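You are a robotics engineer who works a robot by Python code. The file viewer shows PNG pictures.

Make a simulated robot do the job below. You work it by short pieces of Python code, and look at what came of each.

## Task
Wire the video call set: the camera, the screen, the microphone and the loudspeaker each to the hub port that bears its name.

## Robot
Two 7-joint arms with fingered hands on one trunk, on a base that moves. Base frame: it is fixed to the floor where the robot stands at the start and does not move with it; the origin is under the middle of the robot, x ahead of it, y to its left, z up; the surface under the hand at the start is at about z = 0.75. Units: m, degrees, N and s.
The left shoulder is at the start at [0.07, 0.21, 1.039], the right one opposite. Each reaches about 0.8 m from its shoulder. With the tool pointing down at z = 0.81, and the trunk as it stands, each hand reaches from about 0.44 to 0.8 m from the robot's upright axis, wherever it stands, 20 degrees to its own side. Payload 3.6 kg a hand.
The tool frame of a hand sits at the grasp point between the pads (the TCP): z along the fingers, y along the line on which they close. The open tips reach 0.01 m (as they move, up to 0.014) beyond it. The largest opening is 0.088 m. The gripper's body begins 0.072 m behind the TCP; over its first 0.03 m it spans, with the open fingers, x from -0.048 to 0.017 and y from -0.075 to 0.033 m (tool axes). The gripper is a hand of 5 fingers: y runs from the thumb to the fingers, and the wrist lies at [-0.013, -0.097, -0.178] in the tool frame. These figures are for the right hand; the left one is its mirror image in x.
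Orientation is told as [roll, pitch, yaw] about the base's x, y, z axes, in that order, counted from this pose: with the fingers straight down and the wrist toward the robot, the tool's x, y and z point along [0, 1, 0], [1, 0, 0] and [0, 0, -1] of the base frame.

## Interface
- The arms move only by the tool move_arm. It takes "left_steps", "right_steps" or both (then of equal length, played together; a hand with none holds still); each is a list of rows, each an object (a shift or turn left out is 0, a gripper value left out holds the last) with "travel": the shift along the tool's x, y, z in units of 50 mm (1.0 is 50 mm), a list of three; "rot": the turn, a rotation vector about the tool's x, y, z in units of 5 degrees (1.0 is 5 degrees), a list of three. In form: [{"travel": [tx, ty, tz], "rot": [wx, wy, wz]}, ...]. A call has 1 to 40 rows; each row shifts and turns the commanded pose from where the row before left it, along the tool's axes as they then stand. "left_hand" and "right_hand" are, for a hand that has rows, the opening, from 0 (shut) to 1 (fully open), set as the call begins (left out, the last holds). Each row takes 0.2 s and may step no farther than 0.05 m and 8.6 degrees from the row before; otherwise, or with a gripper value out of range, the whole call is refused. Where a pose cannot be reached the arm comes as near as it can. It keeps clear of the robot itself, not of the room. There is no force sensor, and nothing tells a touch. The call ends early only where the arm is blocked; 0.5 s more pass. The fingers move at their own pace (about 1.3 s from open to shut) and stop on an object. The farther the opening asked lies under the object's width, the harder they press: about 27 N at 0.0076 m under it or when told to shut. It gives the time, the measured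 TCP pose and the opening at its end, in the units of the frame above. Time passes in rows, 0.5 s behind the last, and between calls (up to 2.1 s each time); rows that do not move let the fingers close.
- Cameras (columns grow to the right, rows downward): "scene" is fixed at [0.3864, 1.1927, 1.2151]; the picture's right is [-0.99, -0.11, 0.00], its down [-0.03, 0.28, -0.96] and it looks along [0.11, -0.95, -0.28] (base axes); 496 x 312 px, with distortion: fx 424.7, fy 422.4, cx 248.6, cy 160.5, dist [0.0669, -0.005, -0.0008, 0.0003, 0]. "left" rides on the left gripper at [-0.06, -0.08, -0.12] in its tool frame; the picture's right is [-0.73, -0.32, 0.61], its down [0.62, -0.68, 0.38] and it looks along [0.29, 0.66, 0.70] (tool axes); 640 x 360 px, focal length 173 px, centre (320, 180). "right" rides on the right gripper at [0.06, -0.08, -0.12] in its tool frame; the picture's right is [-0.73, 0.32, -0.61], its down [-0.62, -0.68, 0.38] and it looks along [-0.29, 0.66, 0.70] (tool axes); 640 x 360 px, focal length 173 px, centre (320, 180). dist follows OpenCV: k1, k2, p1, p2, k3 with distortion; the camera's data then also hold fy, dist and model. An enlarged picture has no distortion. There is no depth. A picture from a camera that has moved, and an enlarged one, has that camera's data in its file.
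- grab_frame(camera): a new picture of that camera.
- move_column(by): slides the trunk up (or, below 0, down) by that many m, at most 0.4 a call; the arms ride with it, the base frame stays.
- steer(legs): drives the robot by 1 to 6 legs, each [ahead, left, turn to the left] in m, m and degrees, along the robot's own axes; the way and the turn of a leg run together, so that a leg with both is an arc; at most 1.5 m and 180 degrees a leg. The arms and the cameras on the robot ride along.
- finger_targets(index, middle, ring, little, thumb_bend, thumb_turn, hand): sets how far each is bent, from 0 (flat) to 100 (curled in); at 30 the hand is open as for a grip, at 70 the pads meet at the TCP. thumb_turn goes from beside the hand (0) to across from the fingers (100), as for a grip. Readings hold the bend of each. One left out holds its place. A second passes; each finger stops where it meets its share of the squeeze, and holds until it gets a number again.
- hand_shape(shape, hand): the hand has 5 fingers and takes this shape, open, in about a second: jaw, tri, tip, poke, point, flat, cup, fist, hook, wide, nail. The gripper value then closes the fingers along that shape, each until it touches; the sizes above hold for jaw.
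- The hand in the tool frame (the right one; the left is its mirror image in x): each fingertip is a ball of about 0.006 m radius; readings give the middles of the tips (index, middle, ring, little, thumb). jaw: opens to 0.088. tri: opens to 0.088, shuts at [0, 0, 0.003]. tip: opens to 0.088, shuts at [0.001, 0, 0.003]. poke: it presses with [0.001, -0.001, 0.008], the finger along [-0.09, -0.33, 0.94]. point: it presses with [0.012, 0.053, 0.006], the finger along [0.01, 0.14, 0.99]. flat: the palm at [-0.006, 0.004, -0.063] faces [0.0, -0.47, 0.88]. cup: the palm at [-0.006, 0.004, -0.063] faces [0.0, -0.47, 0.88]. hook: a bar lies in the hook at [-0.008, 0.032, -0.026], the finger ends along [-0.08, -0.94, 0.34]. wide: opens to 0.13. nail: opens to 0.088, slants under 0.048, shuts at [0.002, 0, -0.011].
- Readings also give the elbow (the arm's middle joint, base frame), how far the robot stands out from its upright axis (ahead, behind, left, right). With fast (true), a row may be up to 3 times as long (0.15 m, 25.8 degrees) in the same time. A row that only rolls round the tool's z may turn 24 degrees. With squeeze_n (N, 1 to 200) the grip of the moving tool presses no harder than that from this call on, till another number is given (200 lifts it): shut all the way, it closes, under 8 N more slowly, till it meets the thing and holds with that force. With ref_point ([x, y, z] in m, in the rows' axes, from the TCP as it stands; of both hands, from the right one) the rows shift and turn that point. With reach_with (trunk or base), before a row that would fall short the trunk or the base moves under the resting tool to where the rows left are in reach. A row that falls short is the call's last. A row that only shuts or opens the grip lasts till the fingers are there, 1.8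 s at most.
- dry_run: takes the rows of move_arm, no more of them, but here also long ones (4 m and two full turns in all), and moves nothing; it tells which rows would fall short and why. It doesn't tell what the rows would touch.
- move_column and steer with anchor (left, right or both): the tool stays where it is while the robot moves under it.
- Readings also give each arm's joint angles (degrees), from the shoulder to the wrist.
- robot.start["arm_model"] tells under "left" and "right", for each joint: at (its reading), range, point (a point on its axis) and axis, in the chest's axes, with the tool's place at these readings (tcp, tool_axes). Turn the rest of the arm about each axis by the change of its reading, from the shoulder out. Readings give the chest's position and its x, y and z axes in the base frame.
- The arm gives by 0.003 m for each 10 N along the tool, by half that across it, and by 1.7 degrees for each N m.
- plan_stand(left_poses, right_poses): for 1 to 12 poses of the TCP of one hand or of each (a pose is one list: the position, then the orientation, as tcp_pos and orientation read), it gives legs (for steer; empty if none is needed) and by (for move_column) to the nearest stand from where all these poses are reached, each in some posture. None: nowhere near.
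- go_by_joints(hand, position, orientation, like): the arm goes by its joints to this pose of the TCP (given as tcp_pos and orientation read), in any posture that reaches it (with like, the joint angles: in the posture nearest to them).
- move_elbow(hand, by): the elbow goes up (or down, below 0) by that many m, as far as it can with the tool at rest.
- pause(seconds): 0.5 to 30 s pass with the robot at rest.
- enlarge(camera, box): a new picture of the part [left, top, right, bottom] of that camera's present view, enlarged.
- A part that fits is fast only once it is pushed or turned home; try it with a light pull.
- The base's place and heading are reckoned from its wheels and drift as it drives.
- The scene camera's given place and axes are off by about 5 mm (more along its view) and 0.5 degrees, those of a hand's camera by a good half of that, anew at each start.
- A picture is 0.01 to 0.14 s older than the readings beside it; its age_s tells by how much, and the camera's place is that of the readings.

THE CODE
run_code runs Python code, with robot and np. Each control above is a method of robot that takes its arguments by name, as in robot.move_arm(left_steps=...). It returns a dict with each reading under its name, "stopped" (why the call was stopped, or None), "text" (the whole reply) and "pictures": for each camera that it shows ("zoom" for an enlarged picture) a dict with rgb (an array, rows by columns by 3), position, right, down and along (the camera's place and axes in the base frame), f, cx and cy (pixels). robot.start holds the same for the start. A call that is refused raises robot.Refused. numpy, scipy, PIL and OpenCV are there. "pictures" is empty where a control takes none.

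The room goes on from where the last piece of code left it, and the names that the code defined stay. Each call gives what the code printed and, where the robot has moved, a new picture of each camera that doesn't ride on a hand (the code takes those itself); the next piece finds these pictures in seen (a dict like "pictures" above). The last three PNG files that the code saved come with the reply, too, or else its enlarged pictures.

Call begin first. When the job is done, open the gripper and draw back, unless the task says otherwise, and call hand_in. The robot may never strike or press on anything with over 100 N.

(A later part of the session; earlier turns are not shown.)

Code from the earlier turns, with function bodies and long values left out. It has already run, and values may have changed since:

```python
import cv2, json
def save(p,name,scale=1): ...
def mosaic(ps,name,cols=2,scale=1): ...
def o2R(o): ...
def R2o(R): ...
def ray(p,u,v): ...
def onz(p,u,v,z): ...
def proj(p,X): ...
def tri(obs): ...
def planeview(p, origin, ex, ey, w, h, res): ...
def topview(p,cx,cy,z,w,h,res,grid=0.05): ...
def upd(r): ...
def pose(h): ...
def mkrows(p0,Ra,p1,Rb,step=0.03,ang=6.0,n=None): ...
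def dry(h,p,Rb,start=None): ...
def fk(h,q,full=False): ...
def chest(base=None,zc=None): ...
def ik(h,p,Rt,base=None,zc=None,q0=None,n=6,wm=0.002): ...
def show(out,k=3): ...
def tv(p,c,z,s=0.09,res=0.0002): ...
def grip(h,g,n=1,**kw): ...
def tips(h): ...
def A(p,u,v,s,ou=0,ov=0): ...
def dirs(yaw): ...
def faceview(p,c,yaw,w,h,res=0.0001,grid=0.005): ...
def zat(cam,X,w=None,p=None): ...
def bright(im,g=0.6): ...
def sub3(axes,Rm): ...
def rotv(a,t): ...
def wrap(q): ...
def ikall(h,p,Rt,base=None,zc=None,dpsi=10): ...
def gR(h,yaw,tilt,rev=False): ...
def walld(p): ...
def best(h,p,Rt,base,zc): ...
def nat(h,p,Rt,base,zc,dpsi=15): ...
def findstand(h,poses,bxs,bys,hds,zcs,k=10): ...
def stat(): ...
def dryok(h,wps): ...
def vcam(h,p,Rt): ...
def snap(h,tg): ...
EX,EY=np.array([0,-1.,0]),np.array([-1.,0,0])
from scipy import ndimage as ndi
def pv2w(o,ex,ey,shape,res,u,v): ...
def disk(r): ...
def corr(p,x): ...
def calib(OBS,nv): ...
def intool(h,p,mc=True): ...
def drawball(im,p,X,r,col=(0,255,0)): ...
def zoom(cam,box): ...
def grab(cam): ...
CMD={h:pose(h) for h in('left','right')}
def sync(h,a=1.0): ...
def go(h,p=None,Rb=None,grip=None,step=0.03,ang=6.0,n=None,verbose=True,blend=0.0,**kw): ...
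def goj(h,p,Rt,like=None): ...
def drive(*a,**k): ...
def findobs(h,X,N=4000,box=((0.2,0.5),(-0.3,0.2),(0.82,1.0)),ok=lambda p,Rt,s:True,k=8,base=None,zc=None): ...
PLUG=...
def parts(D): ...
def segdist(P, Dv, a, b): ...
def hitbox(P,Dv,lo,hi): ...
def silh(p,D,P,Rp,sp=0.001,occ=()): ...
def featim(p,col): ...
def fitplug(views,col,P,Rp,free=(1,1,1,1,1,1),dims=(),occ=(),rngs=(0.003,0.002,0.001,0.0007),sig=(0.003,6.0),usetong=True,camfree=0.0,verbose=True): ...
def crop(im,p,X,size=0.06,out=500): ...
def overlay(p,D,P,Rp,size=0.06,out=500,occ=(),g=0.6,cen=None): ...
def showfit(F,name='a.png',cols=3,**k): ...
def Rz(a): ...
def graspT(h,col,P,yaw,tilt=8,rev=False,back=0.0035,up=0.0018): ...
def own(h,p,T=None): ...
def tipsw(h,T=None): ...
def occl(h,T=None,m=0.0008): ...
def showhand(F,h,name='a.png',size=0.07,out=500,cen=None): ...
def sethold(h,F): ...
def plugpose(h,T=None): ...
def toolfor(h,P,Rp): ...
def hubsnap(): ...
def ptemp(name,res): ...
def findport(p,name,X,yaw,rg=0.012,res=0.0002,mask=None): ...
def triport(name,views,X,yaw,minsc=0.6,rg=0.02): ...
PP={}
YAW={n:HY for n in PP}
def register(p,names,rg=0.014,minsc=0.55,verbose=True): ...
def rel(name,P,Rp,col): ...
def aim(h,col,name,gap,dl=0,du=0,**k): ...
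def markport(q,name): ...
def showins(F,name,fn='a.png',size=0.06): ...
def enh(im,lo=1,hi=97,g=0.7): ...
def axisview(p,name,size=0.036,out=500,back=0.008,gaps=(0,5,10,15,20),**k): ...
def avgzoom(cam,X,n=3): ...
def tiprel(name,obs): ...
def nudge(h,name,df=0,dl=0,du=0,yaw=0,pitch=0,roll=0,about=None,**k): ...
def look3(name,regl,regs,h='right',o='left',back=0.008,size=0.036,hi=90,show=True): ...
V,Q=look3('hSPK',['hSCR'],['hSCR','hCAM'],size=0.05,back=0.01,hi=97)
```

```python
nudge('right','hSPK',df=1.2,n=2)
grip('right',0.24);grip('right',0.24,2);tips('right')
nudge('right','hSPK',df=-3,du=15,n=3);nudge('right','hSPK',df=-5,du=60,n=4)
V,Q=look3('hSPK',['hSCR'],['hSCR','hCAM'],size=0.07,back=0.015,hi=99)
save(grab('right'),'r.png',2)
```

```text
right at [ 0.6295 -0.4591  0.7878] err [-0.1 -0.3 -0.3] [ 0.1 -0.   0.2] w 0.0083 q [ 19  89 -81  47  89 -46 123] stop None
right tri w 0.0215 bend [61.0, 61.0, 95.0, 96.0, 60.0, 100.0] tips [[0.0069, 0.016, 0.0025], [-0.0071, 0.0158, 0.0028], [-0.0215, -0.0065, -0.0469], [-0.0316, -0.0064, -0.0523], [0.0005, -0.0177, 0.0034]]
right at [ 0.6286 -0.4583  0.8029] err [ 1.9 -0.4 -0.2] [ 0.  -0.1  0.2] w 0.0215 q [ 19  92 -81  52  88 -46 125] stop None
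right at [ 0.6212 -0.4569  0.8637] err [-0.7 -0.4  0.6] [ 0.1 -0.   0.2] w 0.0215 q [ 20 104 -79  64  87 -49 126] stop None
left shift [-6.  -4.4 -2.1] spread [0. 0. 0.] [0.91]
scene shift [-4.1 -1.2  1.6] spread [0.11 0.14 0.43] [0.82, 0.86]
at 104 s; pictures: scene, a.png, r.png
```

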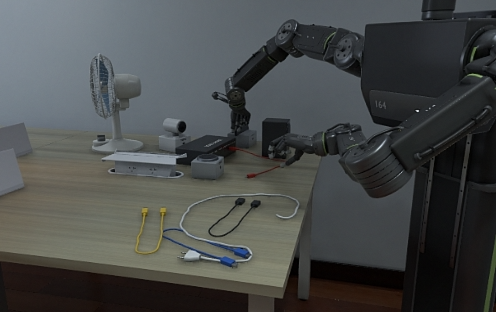

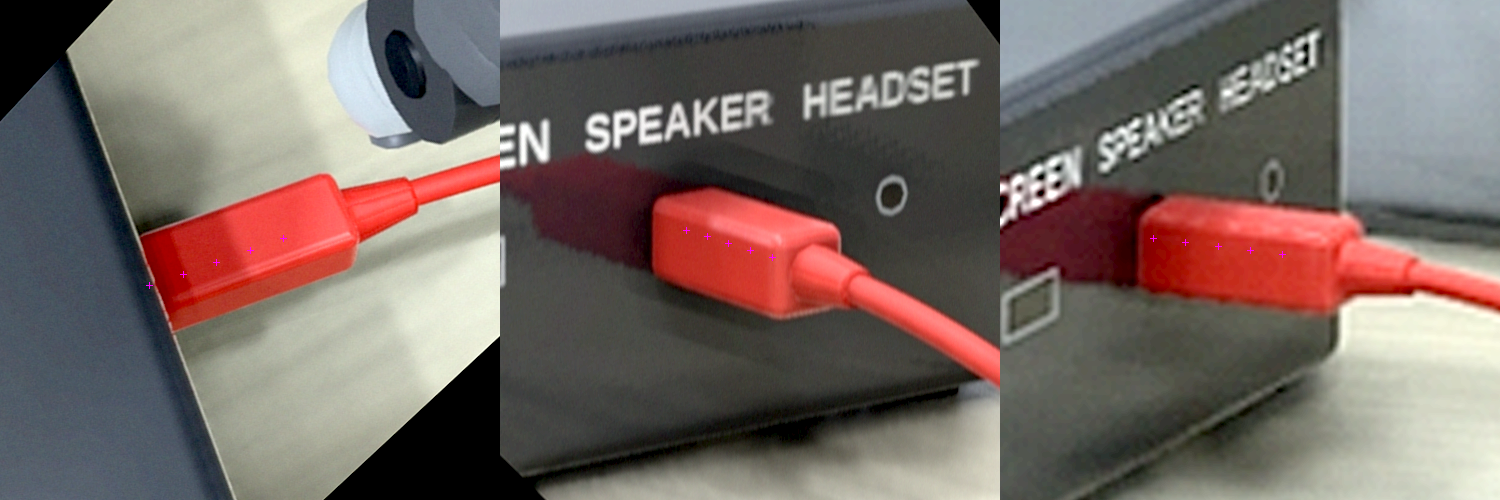

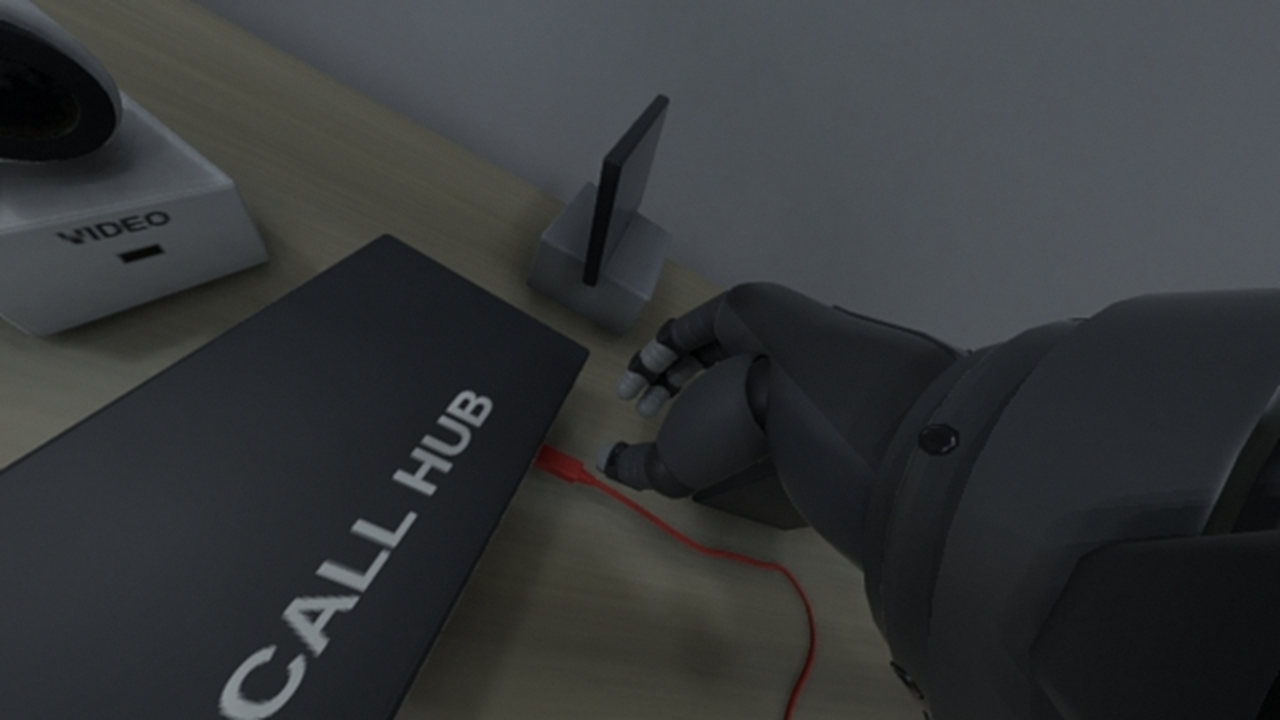

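```python
w=[([0.60,-0.33,0.90],gR('right',-10,8)),([0.46,-0.30,0.90],gR('right',-7,8)),([0.30,-0.38,0.88],gR('right',-7,8)),([0.27,-0.45,0.83],gR('right',-7,8))]
for i in range(len(w)): print(dryok('right',w[:i+1])[:200])
go('right',*w[0],blend=0.3);go('right',*w[1],blend=0.3)
pr=own('right',grab('right'));save(pr,'r.png',2)
mosaic([bright(topview(pr,0.5,-0.3,0.755,0.5,0.45,0.0007))],'a.png',1)
```

```text
every row is in reach
every row is in reach
every row is in reach
every row is in reach
right at [ 0.6014 -0.3282  0.9003] err [1.4 1.8 0.3] [-0.4 -0.3 -0.1] w 0.0215 q [ 18 117 -70  99  73 -59 143] stop None
right at [ 0.46   -0.3002  0.898 ] err [ 0.  -0.2 -2. ] [-0.2 -0.1 -0.2] w 0.0215 q [ 24 132 -89 129  52 -52 166] stop None
at 107 s; pictures: scene, r.png, a.png
```

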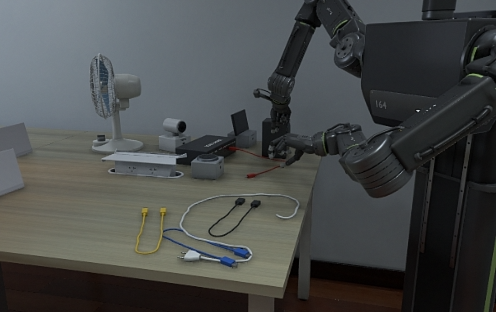

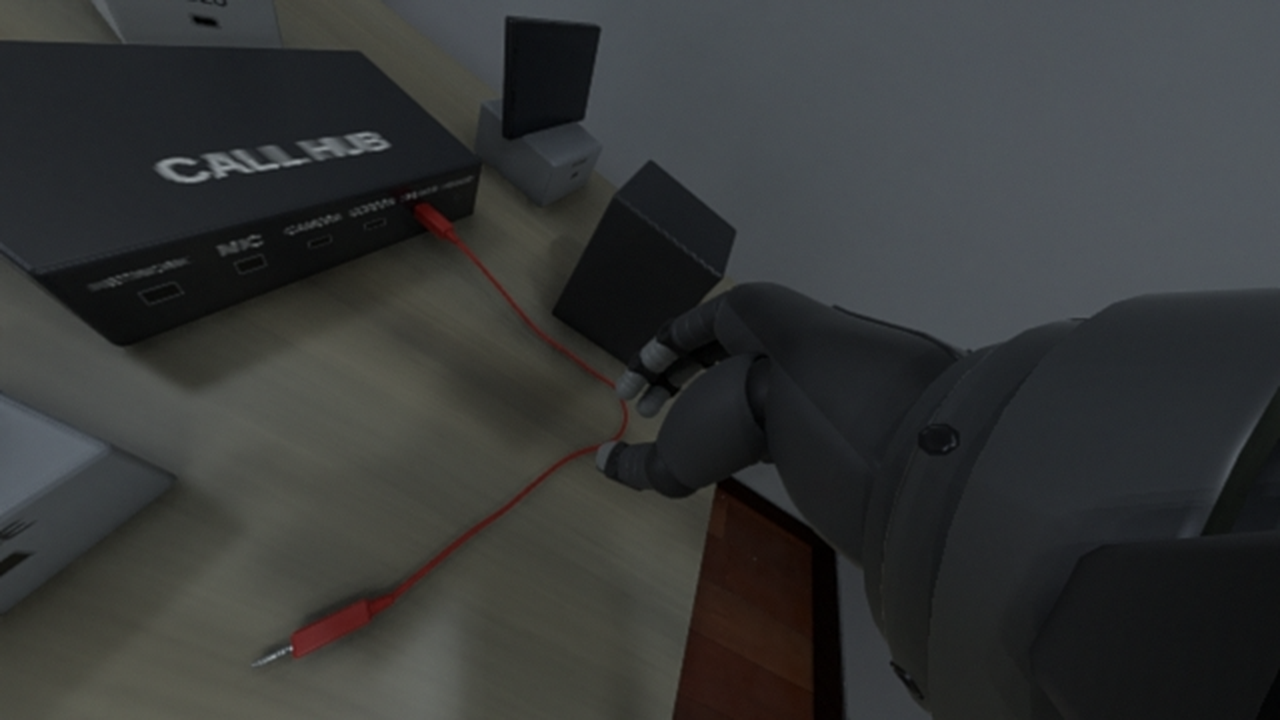

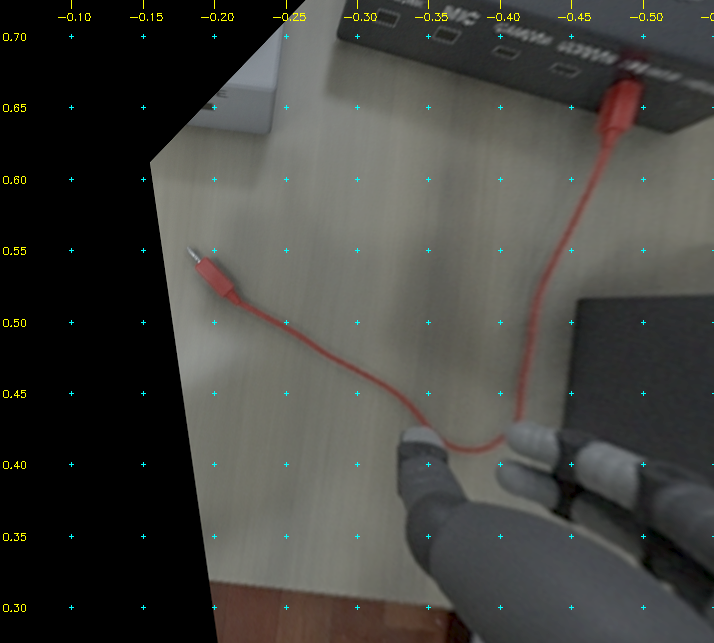

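```python
SV=[];X=np.array([0.414,-0.49,0.782])
for p,Rt in w[2:]:
    go('right',p,Rt,blend=0.3);upd(robot.pause(seconds=0.5));SV.append(own('right',zat('right',X)))
pr=own('right',grab('right'));save(pr,'r.png',2)
mosaic([bright(faceview(v,X,-7,0.1,0.07,0.0002)) for v in SV],'a.png',2)
```

```text
right at [ 0.3012 -0.3798  0.88  ] err [1.2 0.2 0. ] [-0.2 -0.1 -0.2] w 0.0215 q [  44  147 -128  128   20  -40  166] stop None
right at [ 0.2692 -0.4506  0.8293] err [-0.8 -0.6 -0.7] [ 0.1 -0.3  0.4] w 0.0215 q [  56  143 -141  108   13  -29  166] stop None
at 112 s; pictures: scene, r.png, a.png
```

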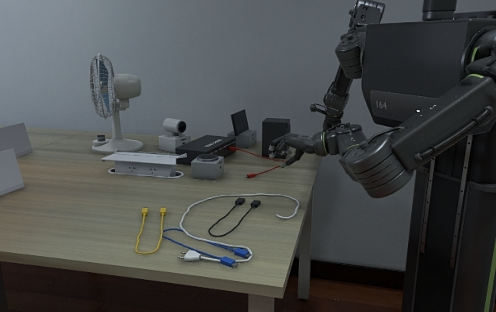

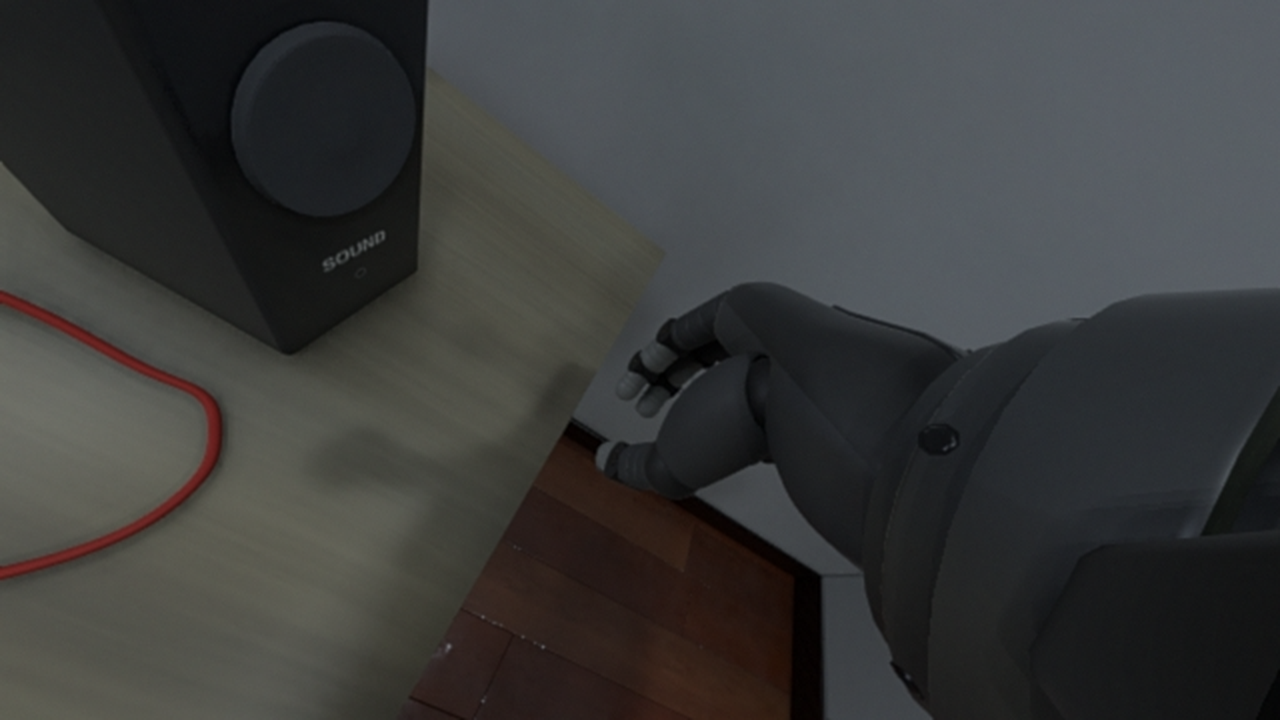

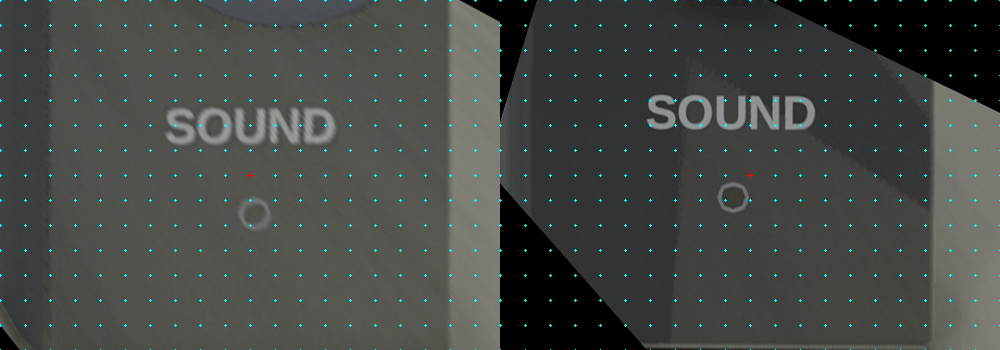

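```python
PP['sound']=triport('sound',SV,X,-7);YAW['sound']=-7
def colorfind(p,col,X,z,size=0.09,res=0.0004):
    im=planeview(p,[X[0],X[1],z],EX,EY,size,size,res).astype(np.float32);r,g,b=im[...,0],im[...,1],im[...,2];s=r+g+b+10
    m={'red':(r-g)/s>0.14,'blue':(b-r)/s>0.12,'yellow':((r+g)/2-b)/s>0.17,'black':(s>12)&(s<0.62*np.median(s[s>12]))}[col].astype(np.uint8)
    mb=cv2.morphologyEx(m,cv2.MORPH_OPEN,disk(int(0.0045/res)));lab,n=ndi.label(mb);out=[]
    for j in range(1,n+1):
        v,u=np.nonzero(lab==j);c=np.array([u.mean(),v.mean()]);w_,V_=np.linalg.eigh(np.cov(np.stack([u,v])));d=V_[:,1]
        sc=[ndi.map_coordinates(cv2.dilate(m,disk(4)).astype(float),(c[None]+sg*d*np.linspace(0.02,0.03,8)[:,None]/res).T[::-1],order=1).sum() for sg in(1,-1)]
        if sc[0]>sc[1]: d=-d
        dw=EX*d[0]+EY*d[1];out.append((pv2w([X[0],X[1],z],EX,EY,m.shape,res,*c),np.degrees(np.arctan2(dw[1],dw[0]))))
    out.sort(key=lambda o:np.linalg.norm(o[0][:2]-np.array(X[:2])));return out
ZT=0.751
def seeplug(h,col,X,yaw=None,fn='a.png',z=None,verbose=True):
    z=z or ZT+PLUG[col]['H']/2;v=own(h,zat(h,[X[0],X[1],z]))
    if yaw is None:
        c,yaw=colorfind(v,col,X,z)[0];P=c+dirs(yaw)[0]*PLUG[col]['L']/2
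    else: P=np.array([X[0],X[1],z])+dirs(yaw)[0]*PLUG[col]['L']/2
    F=fitplug([v],col,P,Rz(yaw),free=(1,1,0,0,0,1),usetong=False,occ=occl(h),rngs=(0.004,0.003,0.002,0.001,0.0007),sig=(0.005,10),verbose=verbose)
    F['yaw']=np.degrees(np.arctan2(F['R'][1,0],F['R'][0,0]));F['C']=F['P']-F['R'][:,0]*PLUG[col]['L']/2
    if fn: showhand(F,h,fn)
    return F
pg,Rg=graspT('right','red',np.array([0.532,-0.20,0.7565])+dirs(45)[0]*0.015,45,up=0.002)
f7=dirs(-7)[0]
w=[([0.32,-0.36,0.88],gR('right',0,8)),(pg+[0,0,0.06],Rg),(pg,Rg),(pg+[0,0,0.06],Rg),([0.36,-0.33,0.81],gR('right',10,8)),([0.35,-0.47,0.79],gR('right',-7,8)),(PP['sound']-f7*0.015,gR('right',-7,8))]
print(dryok('right',w))
go('right',*w[0],blend=0.3);go('right',*w[1],blend=0.3);upd(robot.pause(seconds=0.5))
F=seeplug('right','red',[0.532,-0.20])
```

```text
sound [ 0.4111 -0.4826  0.7842] [0.0002, 0.0002] [0.87, 0.81]
every row is in reach
right at [ 0.3209 -0.361   0.8807] err [ 0.9 -1.   0.7] [-0.   0.1  0. ] w 0.0215 q [  44  147 -127  131   16  -40  164] stop None
right at [ 0.5295 -0.2034  0.8221] err [ 0.1 -0.8  0.6] [-0.1 -0.1 -0.1] w 0.0215 q [  45  117 -105  127   12  -49  145] stop None
red P [ 0.5415 -0.1894  0.7565] ypr [43.  0.  0.] n [63] med 0.10 {}
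at 117 s; pictures: scene, a.png
```

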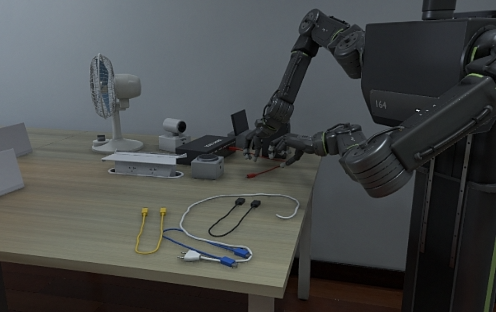

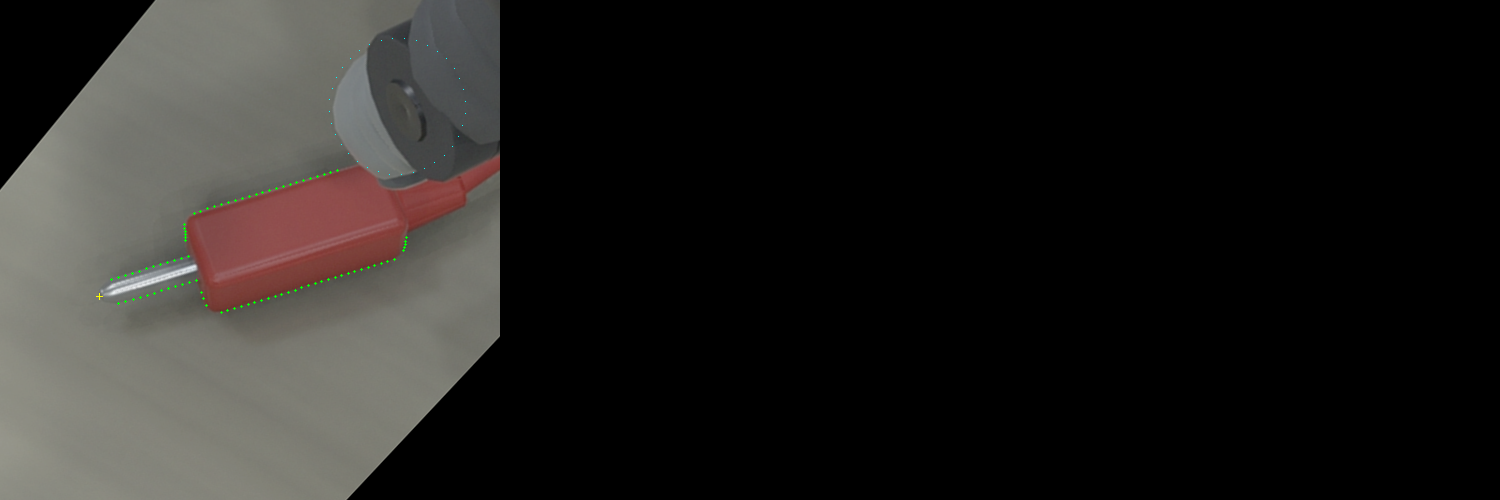

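```python
def approach(h,col,F,tilt=8,rev=False,back=0.0035,up=0.0018,op=None,side=('left','scene')):
    op=op or (PLUG[col]['W']+0.0095)/0.088
    for dz in(0.02,0.006):
        pg,Rg=graspT(h,col,F['P'],F['yaw'],tilt,rev,back,up)
        go(h,pg+[0,0,dz],Rg,grip=op,step=0.012 if dz>0.01 else 0.006,blend=0.25 if dz>0.01 else 0);
        F=seeplug(h,col,F['C'],F['yaw'],fn=None)
    pg,Rg=graspT(h,col,F['P'],F['yaw'],tilt,rev,back,up);go(h,pg,Rg,step=0.003)
    F=seeplug(h,col,F['C'],F['yaw'],fn=None);pg2,_=graspT(h,col,F['P'],F['yaw'],tilt,rev,back,up);print('left over',np.round((pg2-pg)*1000,1))
    ims=[overlay(F['views'][0],F['D'],F['P'],F['R'],0.07,500,F['occ'])]
    for c in side:
        v=zat(c,F['C']);ims.append(crop(bright(v['rgb']),v,F['C'],0.07,500))
    mosaic(ims,'a.png',3);tips(h);return F
F=approach('right','red',F,tilt=10,back=0.004,up=0.002)
```

```text
right at [ 0.5283 -0.2031  0.7816] err [ 0.9 -0.6  0.1] [-0.1  0.   0.2] w 0.0215 q [  48  110 -113  122    4  -50  155] stop None
red P [ 0.5414 -0.1895  0.7565] ypr [41.6  0.   0. ] n [49] med 0.11 {} 
right at [ 0.5272 -0.2021  0.7673] err [ 0.2  0.2 -0.2] [0.  0.1 0.1] w 0.0215 q [  48  107 -115  120    4  -51  158] stop None
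red P [ 0.5421 -0.1906  0.7565] ypr [41.7  0.   0. ] n [51] med 0.09 {} 
right at [ 0.5292 -0.2029  0.7609] err [ 1.5  0.5 -0.6] [-0.1  0.1  0. ] w 0.0217 q [  48  106 -116  119    4  -51  159] stop None
red P [ 0.5412 -0.1903  0.7565] ypr [41.5  0.   0. ] n [51] med 0.09 {} 
left over [-1.   0.3  0. ]
right tri w 0.0217 bend [61.0, 61.0, 95.0, 96.0, 60.0, 100.0] tips [[0.0069, 0.016, 0.0025], [-0.0071, 0.0158, 0.0028], [-0.0215, -0.0065, -0.0469], [-0.0316, -0.0064, -0.0523], [0.0005, -0.0177, 0.0034]]
at 120 s; pictures: scene, a.png
```

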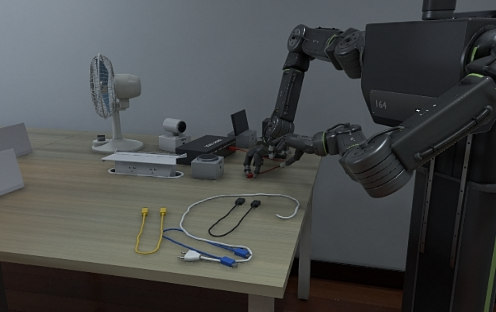

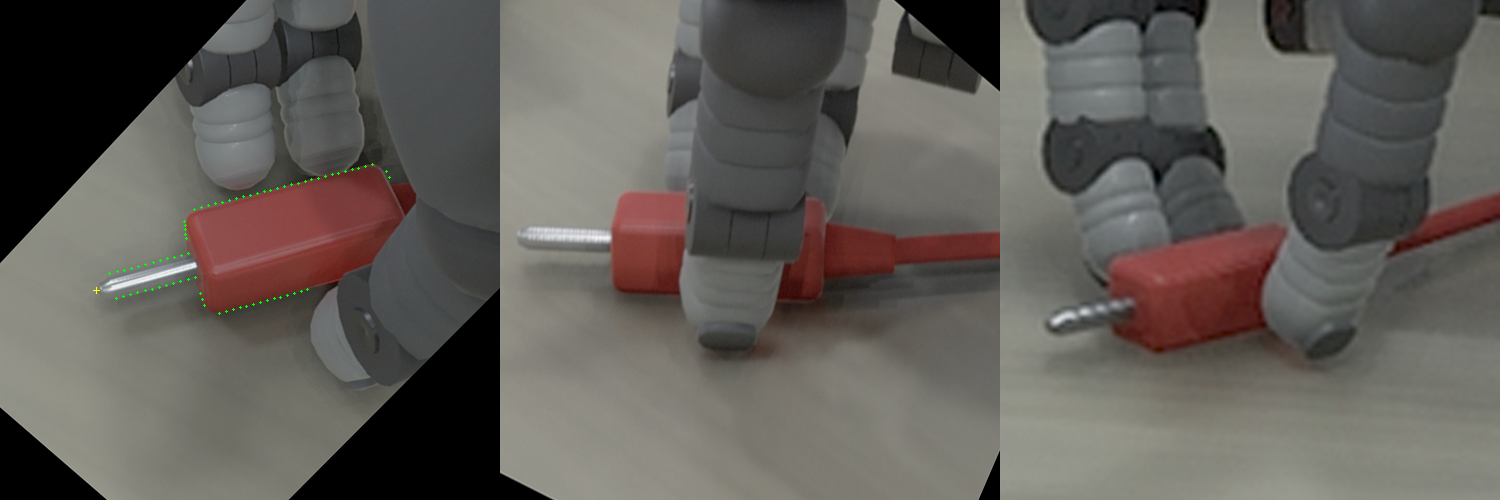

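```python
def closelift(h,col,F,dz=0.03,sq=15,side=('left','scene')):
    p0,Ra=CMD[h];grip(h,0.0,squeeze_n=sq);grip(h,0.0,2)
    go(h,p0+[0,0,dz],Ra,step=0.008);tips(h)
    P=F['P']+[0,0,dz];c=F['C']+[0,0,dz]
    vs=[own(h,zat(h,c))]+[zat(s,c) for s in side]
    G=fitplug(vs,col,P,F['R'],free=(1,1,0,1,1,1),usetong=False,occ=occl(h),camfree=0.005,rngs=(0.008,0.005,0.003,0.002,0.001,0.0007) if side else (0.003,0.002,0.001,0.0007),sig=(0.002,4))
    sethold(h,G);showhand(G,h);return G
G=closelift('right','red',F)
```

```text
right at [ 0.5282 -0.2041  0.7913] err [ 0.5 -0.7 -0.2] [-0.1  0.1  0. ] w 0.0068 q [  47  112 -111  124    7  -51  154] stop None
right tri w 0.0068 bend [67.0, 67.0, 100.0, 100.0, 66.0, 100.0] tips [[0.0077, 0.0092, 0.0032], [-0.0072, 0.01, 0.0032], [-0.0212, -0.0038, -0.0547], [-0.0313, -0.0041, -0.0584], [0.0005, -0.0097, 0.0016]]
red P [ 0.5404 -0.189   0.7865] ypr [44.2 -0.2 -0.1] n [31 35 37] med 0.06 {} [-0.  -0.   5.  -1.7  3.7 -4.5]
hold [ 0.0179 -0.0023  0.0082]
at 124 s; pictures: scene, a.png
```

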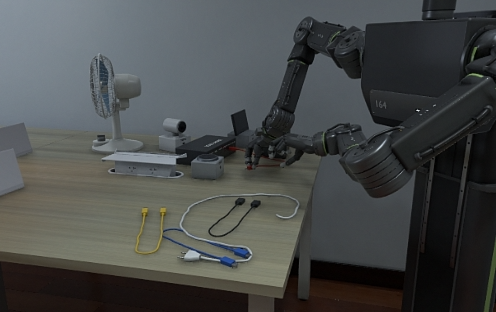

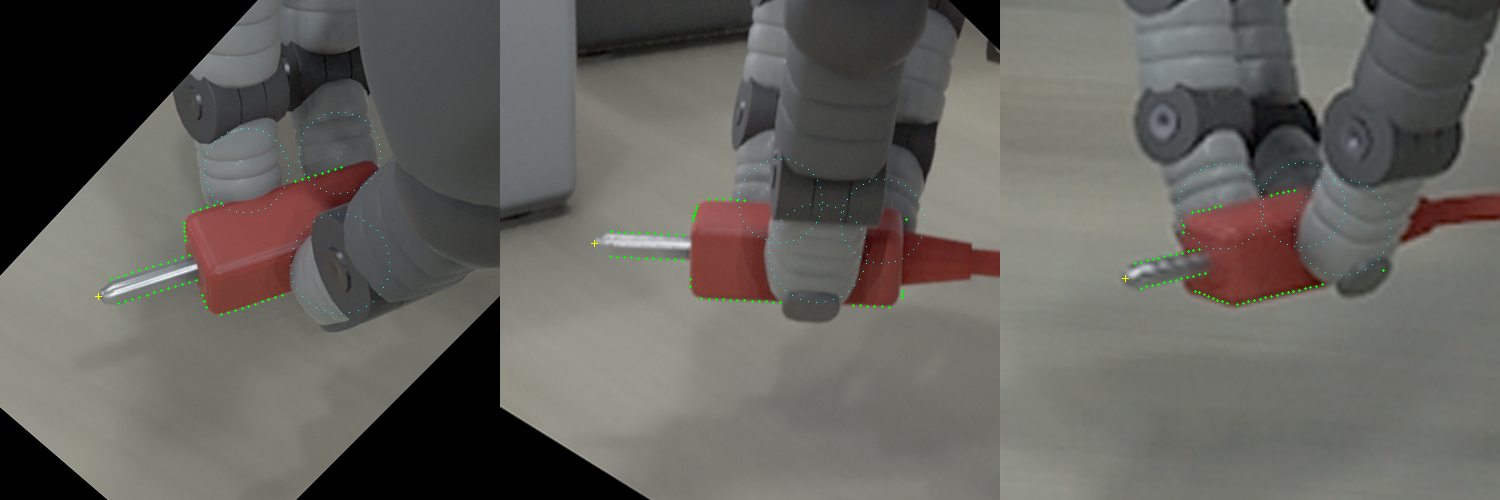

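```python
w=[toolfor('right',[0.45,-0.23,0.80],Rz(30)),toolfor('right',[0.36,-0.33,0.805],Rz(10)),toolfor('right',[0.35,-0.43,0.80],Rz(-7)),toolfor('right',PP['sound']-f7*0.06,Rz(-7))]
print(dryok('right',w+[toolfor('right',PP['sound']+f7*0.004,Rz(-7))]))
for p,Rt in w: go('right',p,Rt,step=0.02,blend=0.2)
upd(robot.pause(seconds=0.5))
for p,o in (([0.32,0.03,0.88],[0,-40,-35]),([0.30,0.0,0.86],[0,-40,-45]),([0.33,0.06,0.86],[0,-40,-35]),([0.34,0.1,0.87],[0,-40,-35]),([0.33,0.1,0.85],[0,-50,-35])):
    Rt=o2R(o);c=vcam('left',p,Rt)
    print(p,o,np.round(c['position'],2),np.round(proj(c,PP['sound'])).tolist(),dryok('left',[(p,Rt)])[:200])
save(grab('right'),'r.png',2)
```

```text
every row is in reach
right at [ 0.4354 -0.2412  0.8058] err [ 1.2 -0.4  0.8] [ 0.1 -0.2  0.3] w 0.0065 q [  49  121 -125  133    0  -56  167] stop None
right at [ 0.3415 -0.3344  0.8104] err [0.  0.4 0.4] [ 0.1  0.1 -0. ] w 0.0067 q [  60  139 -139  126    3  -48  165] stop None
right at [ 0.3306 -0.4294  0.8042] err [-0.3 -0.2 -0.8] [-0.  -0.  -0.2] w 0.0057 q [  61  136 -137  109   24  -39  162] stop None
right at [ 0.334  -0.475   0.7898] err [ 1.6 -0.5  0.6] [-0.1  0.1 -0.1] w 0.0064 q [  68  135 -141   96   28  -33  154] stop None
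[0.32, 0.03, 0.88] [0, -40, -35] [0.17 0.06 0.92] [[486.0, 81.0]] every row is in reach
[0.3, 0.0, 0.86] [0, -40, -45] [0.16 0.06 0.9 ] [[430.0, 110.0]] every row is in reach
[0.33, 0.06, 0.86] [0, -40, -35] [0.18 0.09 0.9 ] [[491.0, 65.0]] every row is in reach
[0.34, 0.1, 0.87] [0, -40, -35] [0.19 0.13 0.91] [[505.0, 58.0]] every row is in reach
[0.33, 0.1, 0.85] [0, -50, -35] [0.18 0.13 0.87] [[517.0, 75.0]] every row is in reach
at 131 s; pictures: scene, r.png
```

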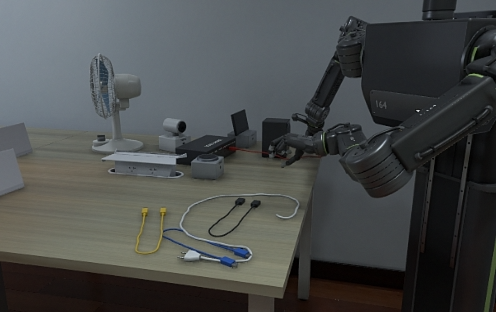

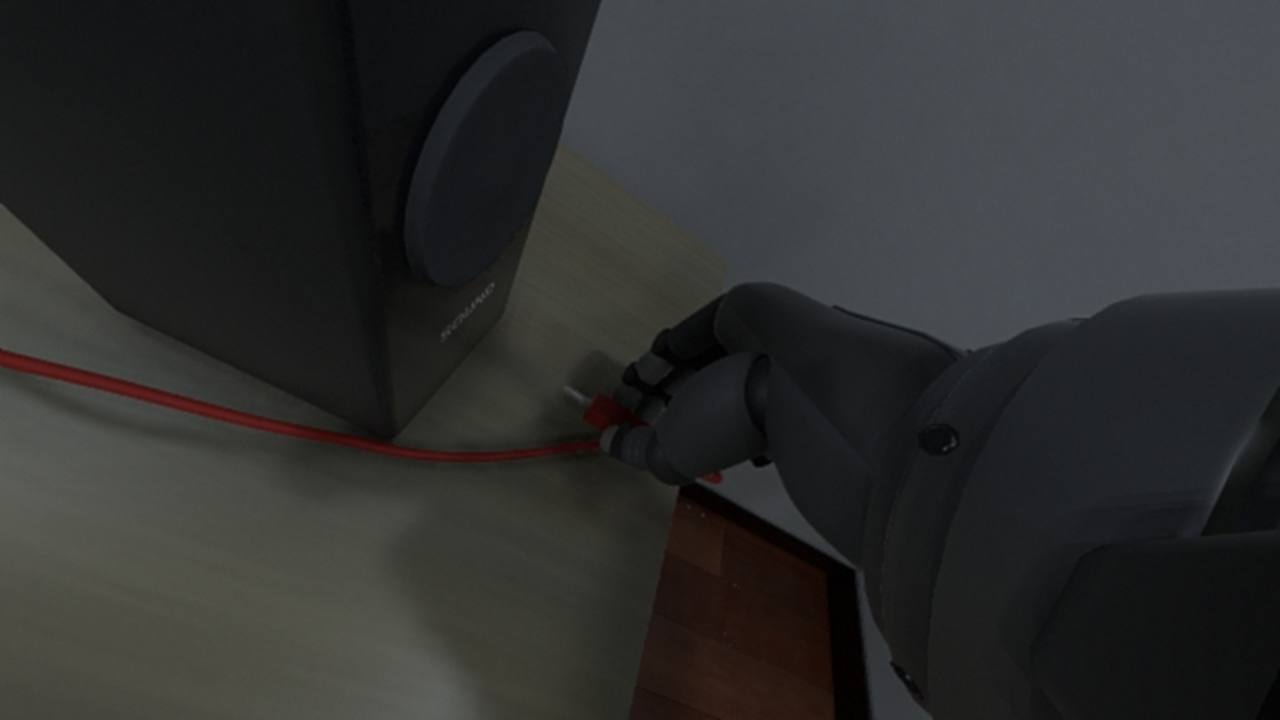

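```python
p,o=[0.31,0.01,0.87],[0,-42,-24];print(proj(vcam('left',p,o2R(o)),PP['sound']));t=dryok('left',[(p,o)]);print(t)
if 'every' in t: go('left',p,o,blend=0.5)
SV.append(own('right',zat('right',PP['sound'])))
X2=triport('sound',SV,PP['sound'],-7,minsc=0.5)
aim('right','red','sound',0.025,step=0.01);upd(robot.pause(seconds=0.5))
mosaic([bright(grab('left')['rgb']),bright(zat('left',PP['sound'],200)['rgb']),bright(zat('scene',PP['sound']+[0,0,0.05],130)['rgb']),bright(zat('scene',PP['hSPK'])['rgb'])],'b.png',2)
```

```text
[[541.0802  52.5616]]
every row is in reach
left at [0.3118 0.0102 0.8701] err [1.8 0.2 0.1] [-0.2 -0.   0.2] w 0.0246 q [  22   -2 -110  113  -47  -64   66] stop None
sound [ 0.4108 -0.4828  0.7845] [0.0003, 0.0005, 0.0008] [0.87, 0.8, 0.79]
right at [ 0.3529 -0.4774  0.7881] err [-0.4 -0.4 -1.1] [-0.1 -0.1 -0.2] w 0.0061 q [  68  133 -139   95   32  -33  151] stop None
at 135 s; pictures: scene, b.png
```

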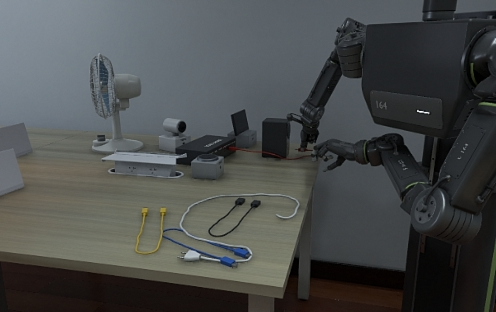

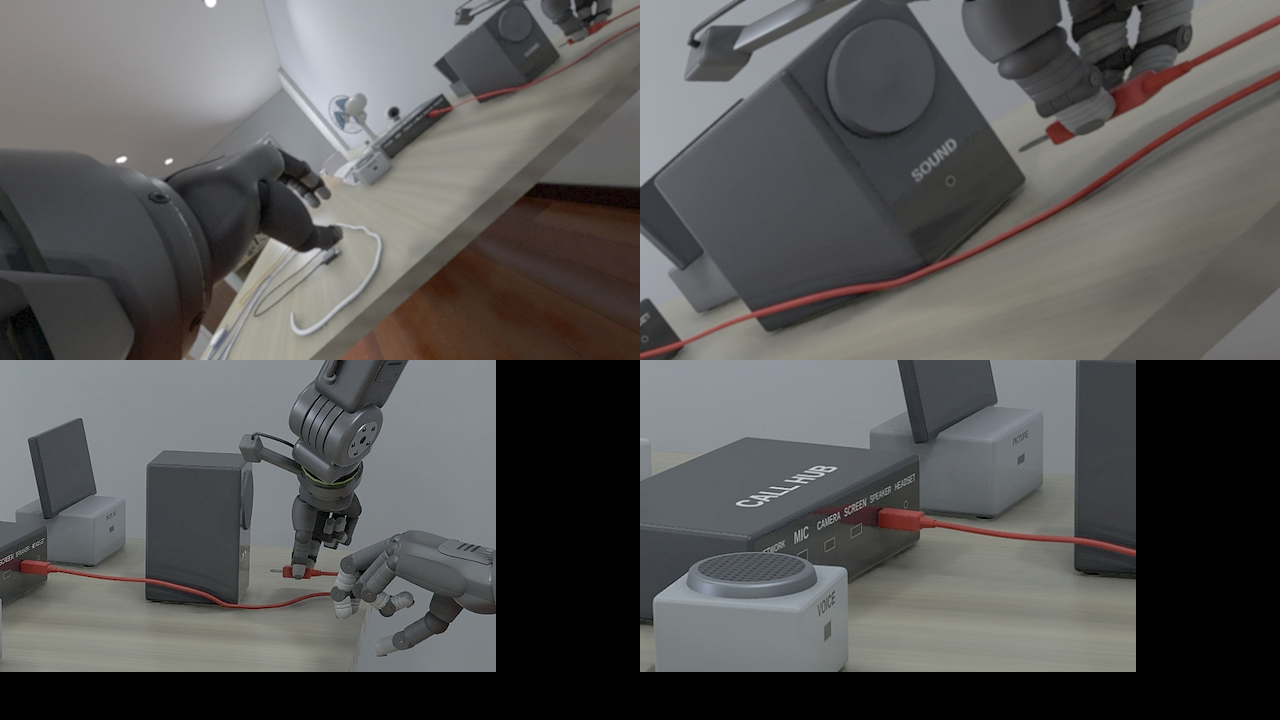

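```python
PP['sound']=X2
aim('right','red','sound',0.007,step=0.006);upd(robot.pause(seconds=0.5))
V,Q=look3('sound',['sound'],['sound'],hi=95)
```

```text
right at [ 0.3696 -0.4784  0.7898] err [-1.3  1.   0.2] [ 0.   0.1 -0.2] w 0.0061 q [  67  130 -138   93   36  -33  150] stop None
left shift [-5.2 -3.1  1.8] spread [0. 0. 0.] [0.85]
register failed scene [0.38]
at 136 s; pictures: scene, a.png
```

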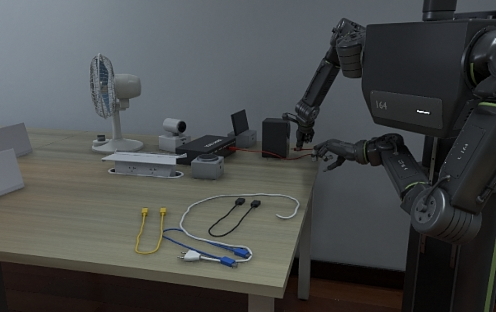

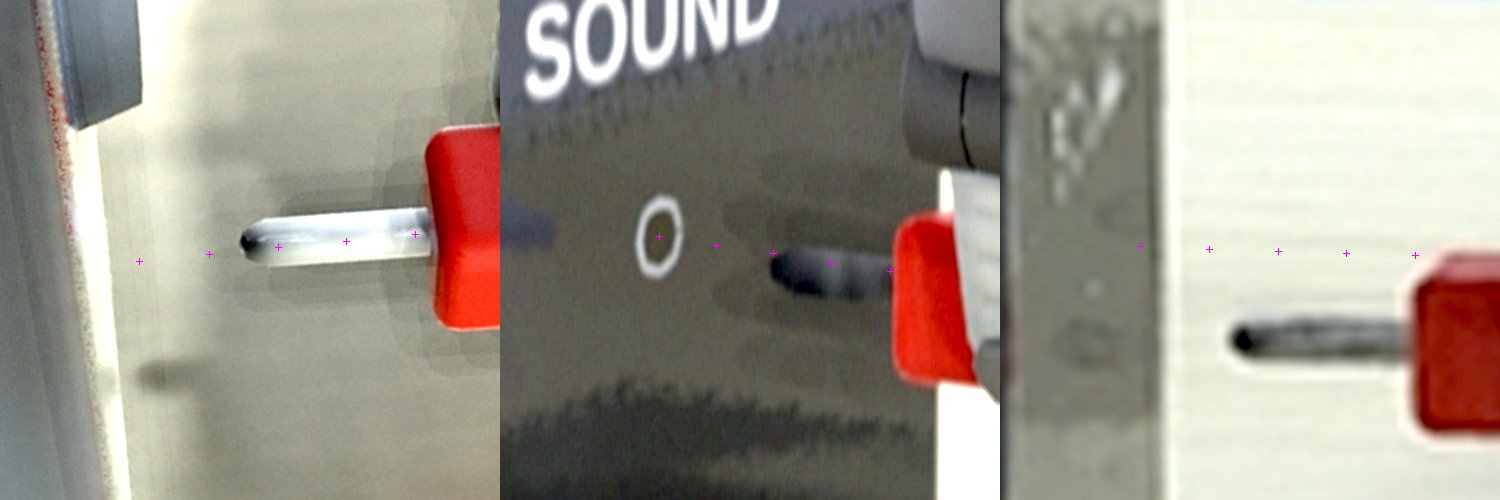

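```python
P,Rp=plugpose('right')
F=fitplug(V,'red',P,Rp,usetong=False,occ=occl('right'),camfree=0.005,sig=(0.001,6),rngs=(0.008,0.005,0.003,0.002,0.001,0.0007));rel('sound',F['P'],F['R'],'red')
def axisdir(name,segs):
    N=[np.cross(ray(q,*a)[1],ray(q,*b)[1]) for q,a,b in segs];N=np.array([n/np.linalg.norm(n) for n in N]);d=np.linalg.svd(N)[2][-1]
    d=Rz(YAW[name]).T@d;d*=np.sign(d[0]);print('yaw %.1f pitch(down+) %.1f'%(np.degrees(np.arctan2(d[1],d[0])),-np.degrees(np.arcsin(d[2]))),np.degrees(N@Rz(YAW[name])@d))
axisdir('sound',[(Q[0],(265,241),(430,232)),(Q[1],(295,271),(390,276)),(Q[2],(260,339),(405,338))])
showhand(F,'right',size=0.06)
```

```text
red P [ 0.3895 -0.4811  0.7831] ypr [-9.5  1.1 -0.7] n [24 39 44] med 0.05 {} [-0.   0.  -2.   1.6  0.9 -4.8]
sound tip(f,l,u) mm [-7.39 -1.52 -1.72] face [-21.37  -0.9   -1.44] ypr [-2.5  1.1 -0.7]
yaw -5.9 pitch(down+) 5.0 [-0.0677 -1.0404  1.0873]
at 136 s; pictures: a.png
```

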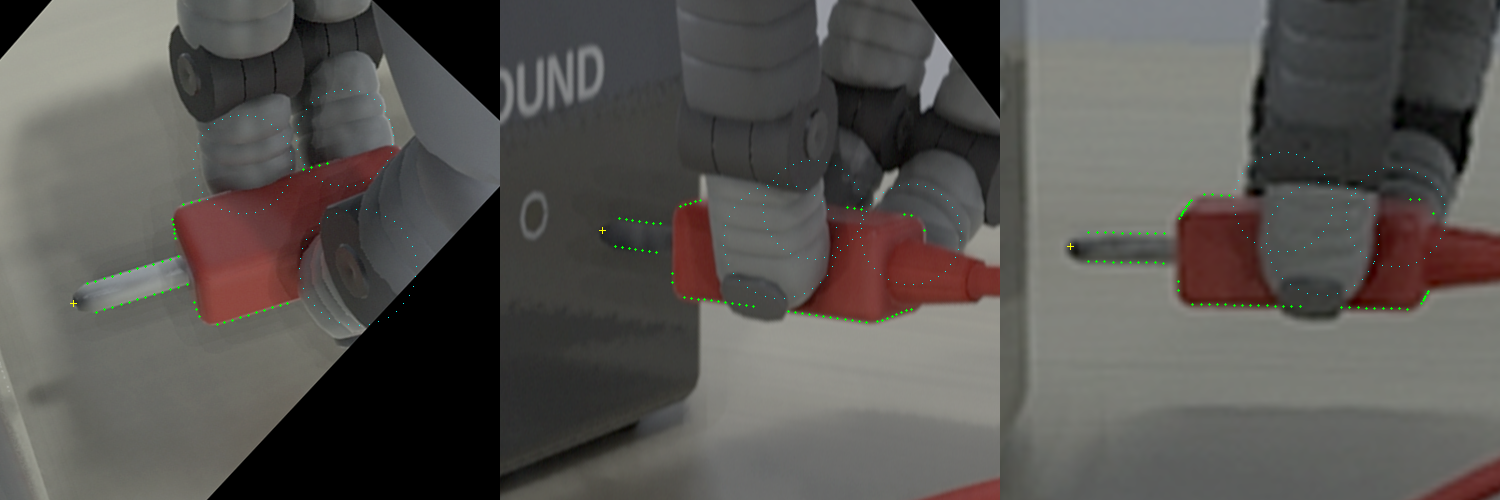

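```python
PP['sound']=PP['sound']+f7*0.0026
nudge('right','sound',df=6.5,du=1.0,dl=-0.2,yaw=3,pitch=-2,about=PP['sound']-f7*0.010,n=3);upd(robot.pause(seconds=0.5))
def reshift(p,ref,ref0):
    q=dict(p);q['position']=p['position']+ref['position']-ref0['position'];return q
V,Q=look3('sound',['sound'],['sound'],hi=95)
```

```text
right at [ 0.3764 -0.4833  0.79  ] err [-0.7 -1.2  0.6] [-0.1  0.3 -0.1] w 0.0061 q [  70  132 -138   92   32  -31  150] stop None
left shift [-3.2 -2.2  2.1] spread [0. 0. 0.] [0.83]
register failed scene [0.37]
at 138 s; pictures: scene, a.png
```

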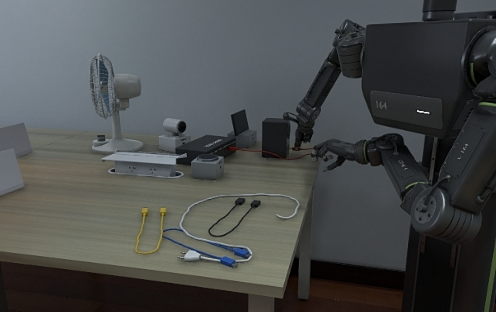

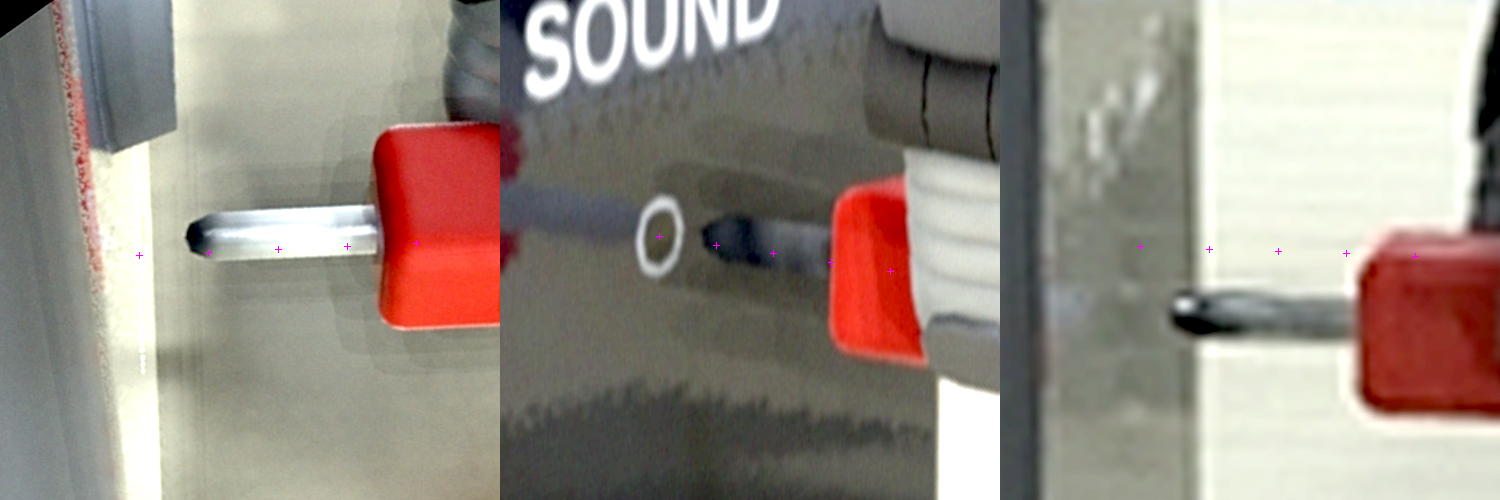

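```python
nudge('right','sound',df=1.5,du=-0.5,dl=0.4,n=2)
nudge('right','sound',df=6,n=5);upd(robot.pause(seconds=0.5))
vlS=V[1]
def look2(name,ref,h='right',o='left',back=0.008,size=0.036,hi=95,extra=None):
    # the side cameras have not moved: reuse their registered poses
    cen=PP[name]-dirs(YAW[name])[0]*0.012;V=[own(h,zat(h,cen))]
    for r in ref:
        z=zat(r['cam'],cen)
        for k in('position','right','down','along'): z[k]=r[k]
        V.append(z)
    Q=[axisview(v,name,size=size,back=back,hi=hi) for v in V];mosaic(Q,'a.png',3);return V,Q
ref=V[1:]
V,Q=look2('sound',ref)
```

```text
right at [ 0.3765 -0.4812  0.7889] err [-2.1  0.7 -0. ] [-0.1  0.2 -0.1] w 0.0061 q [  70  132 -138   92   31  -32  150] stop None
right at [ 0.3822 -0.483   0.7888] err [-2.4 -0.4 -0.1] [-0.1  0.2 -0.1] w 0.0061 q [  69  131 -138   92   32  -32  150] stop None
at 140 s; pictures: scene, a.png
```

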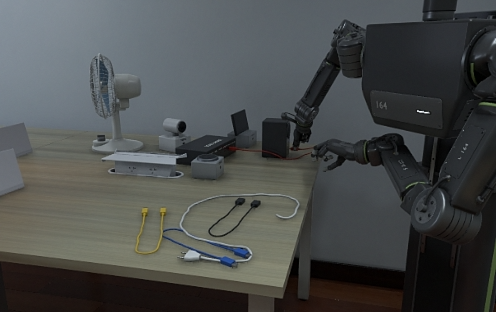

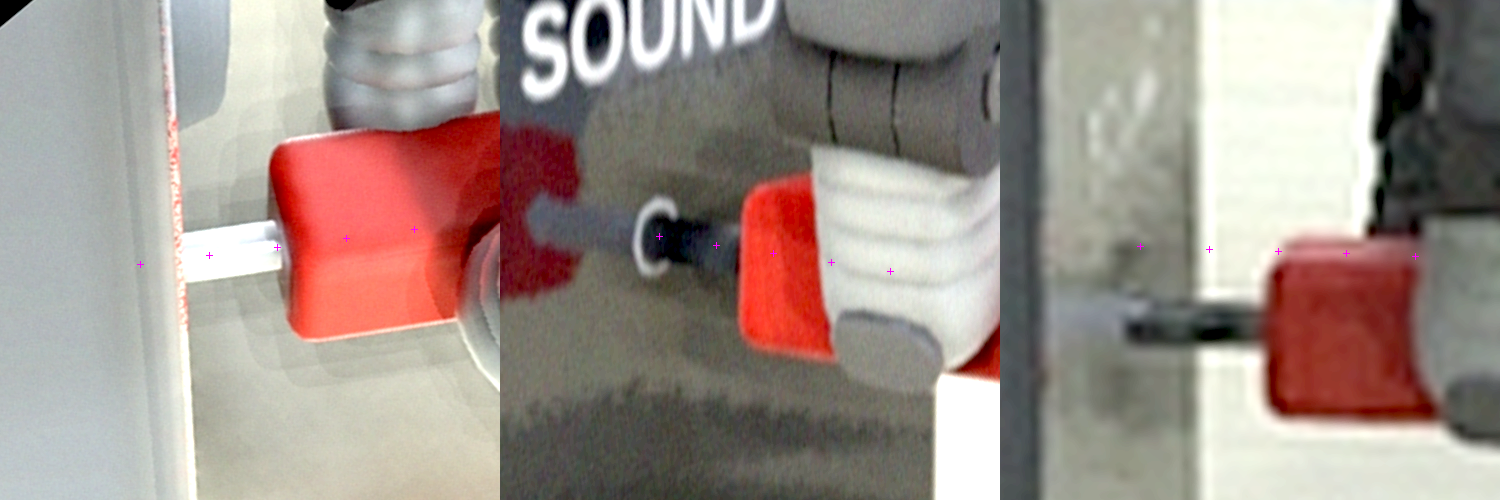

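```python
nudge('right','sound',df=9,n=7);upd(robot.pause(seconds=0.5))
V,Q=look2('sound',ref,size=0.05,back=0.01,hi=97)
```

```text
right at [ 0.3888 -0.4853  0.7893] err [-4.7 -1.6  0.4] [-0.2  0.1 -0.4] w 0.0068 q [  72  131 -137   90   35  -33  146] stop None
at 143 s; pictures: scene, a.png
```

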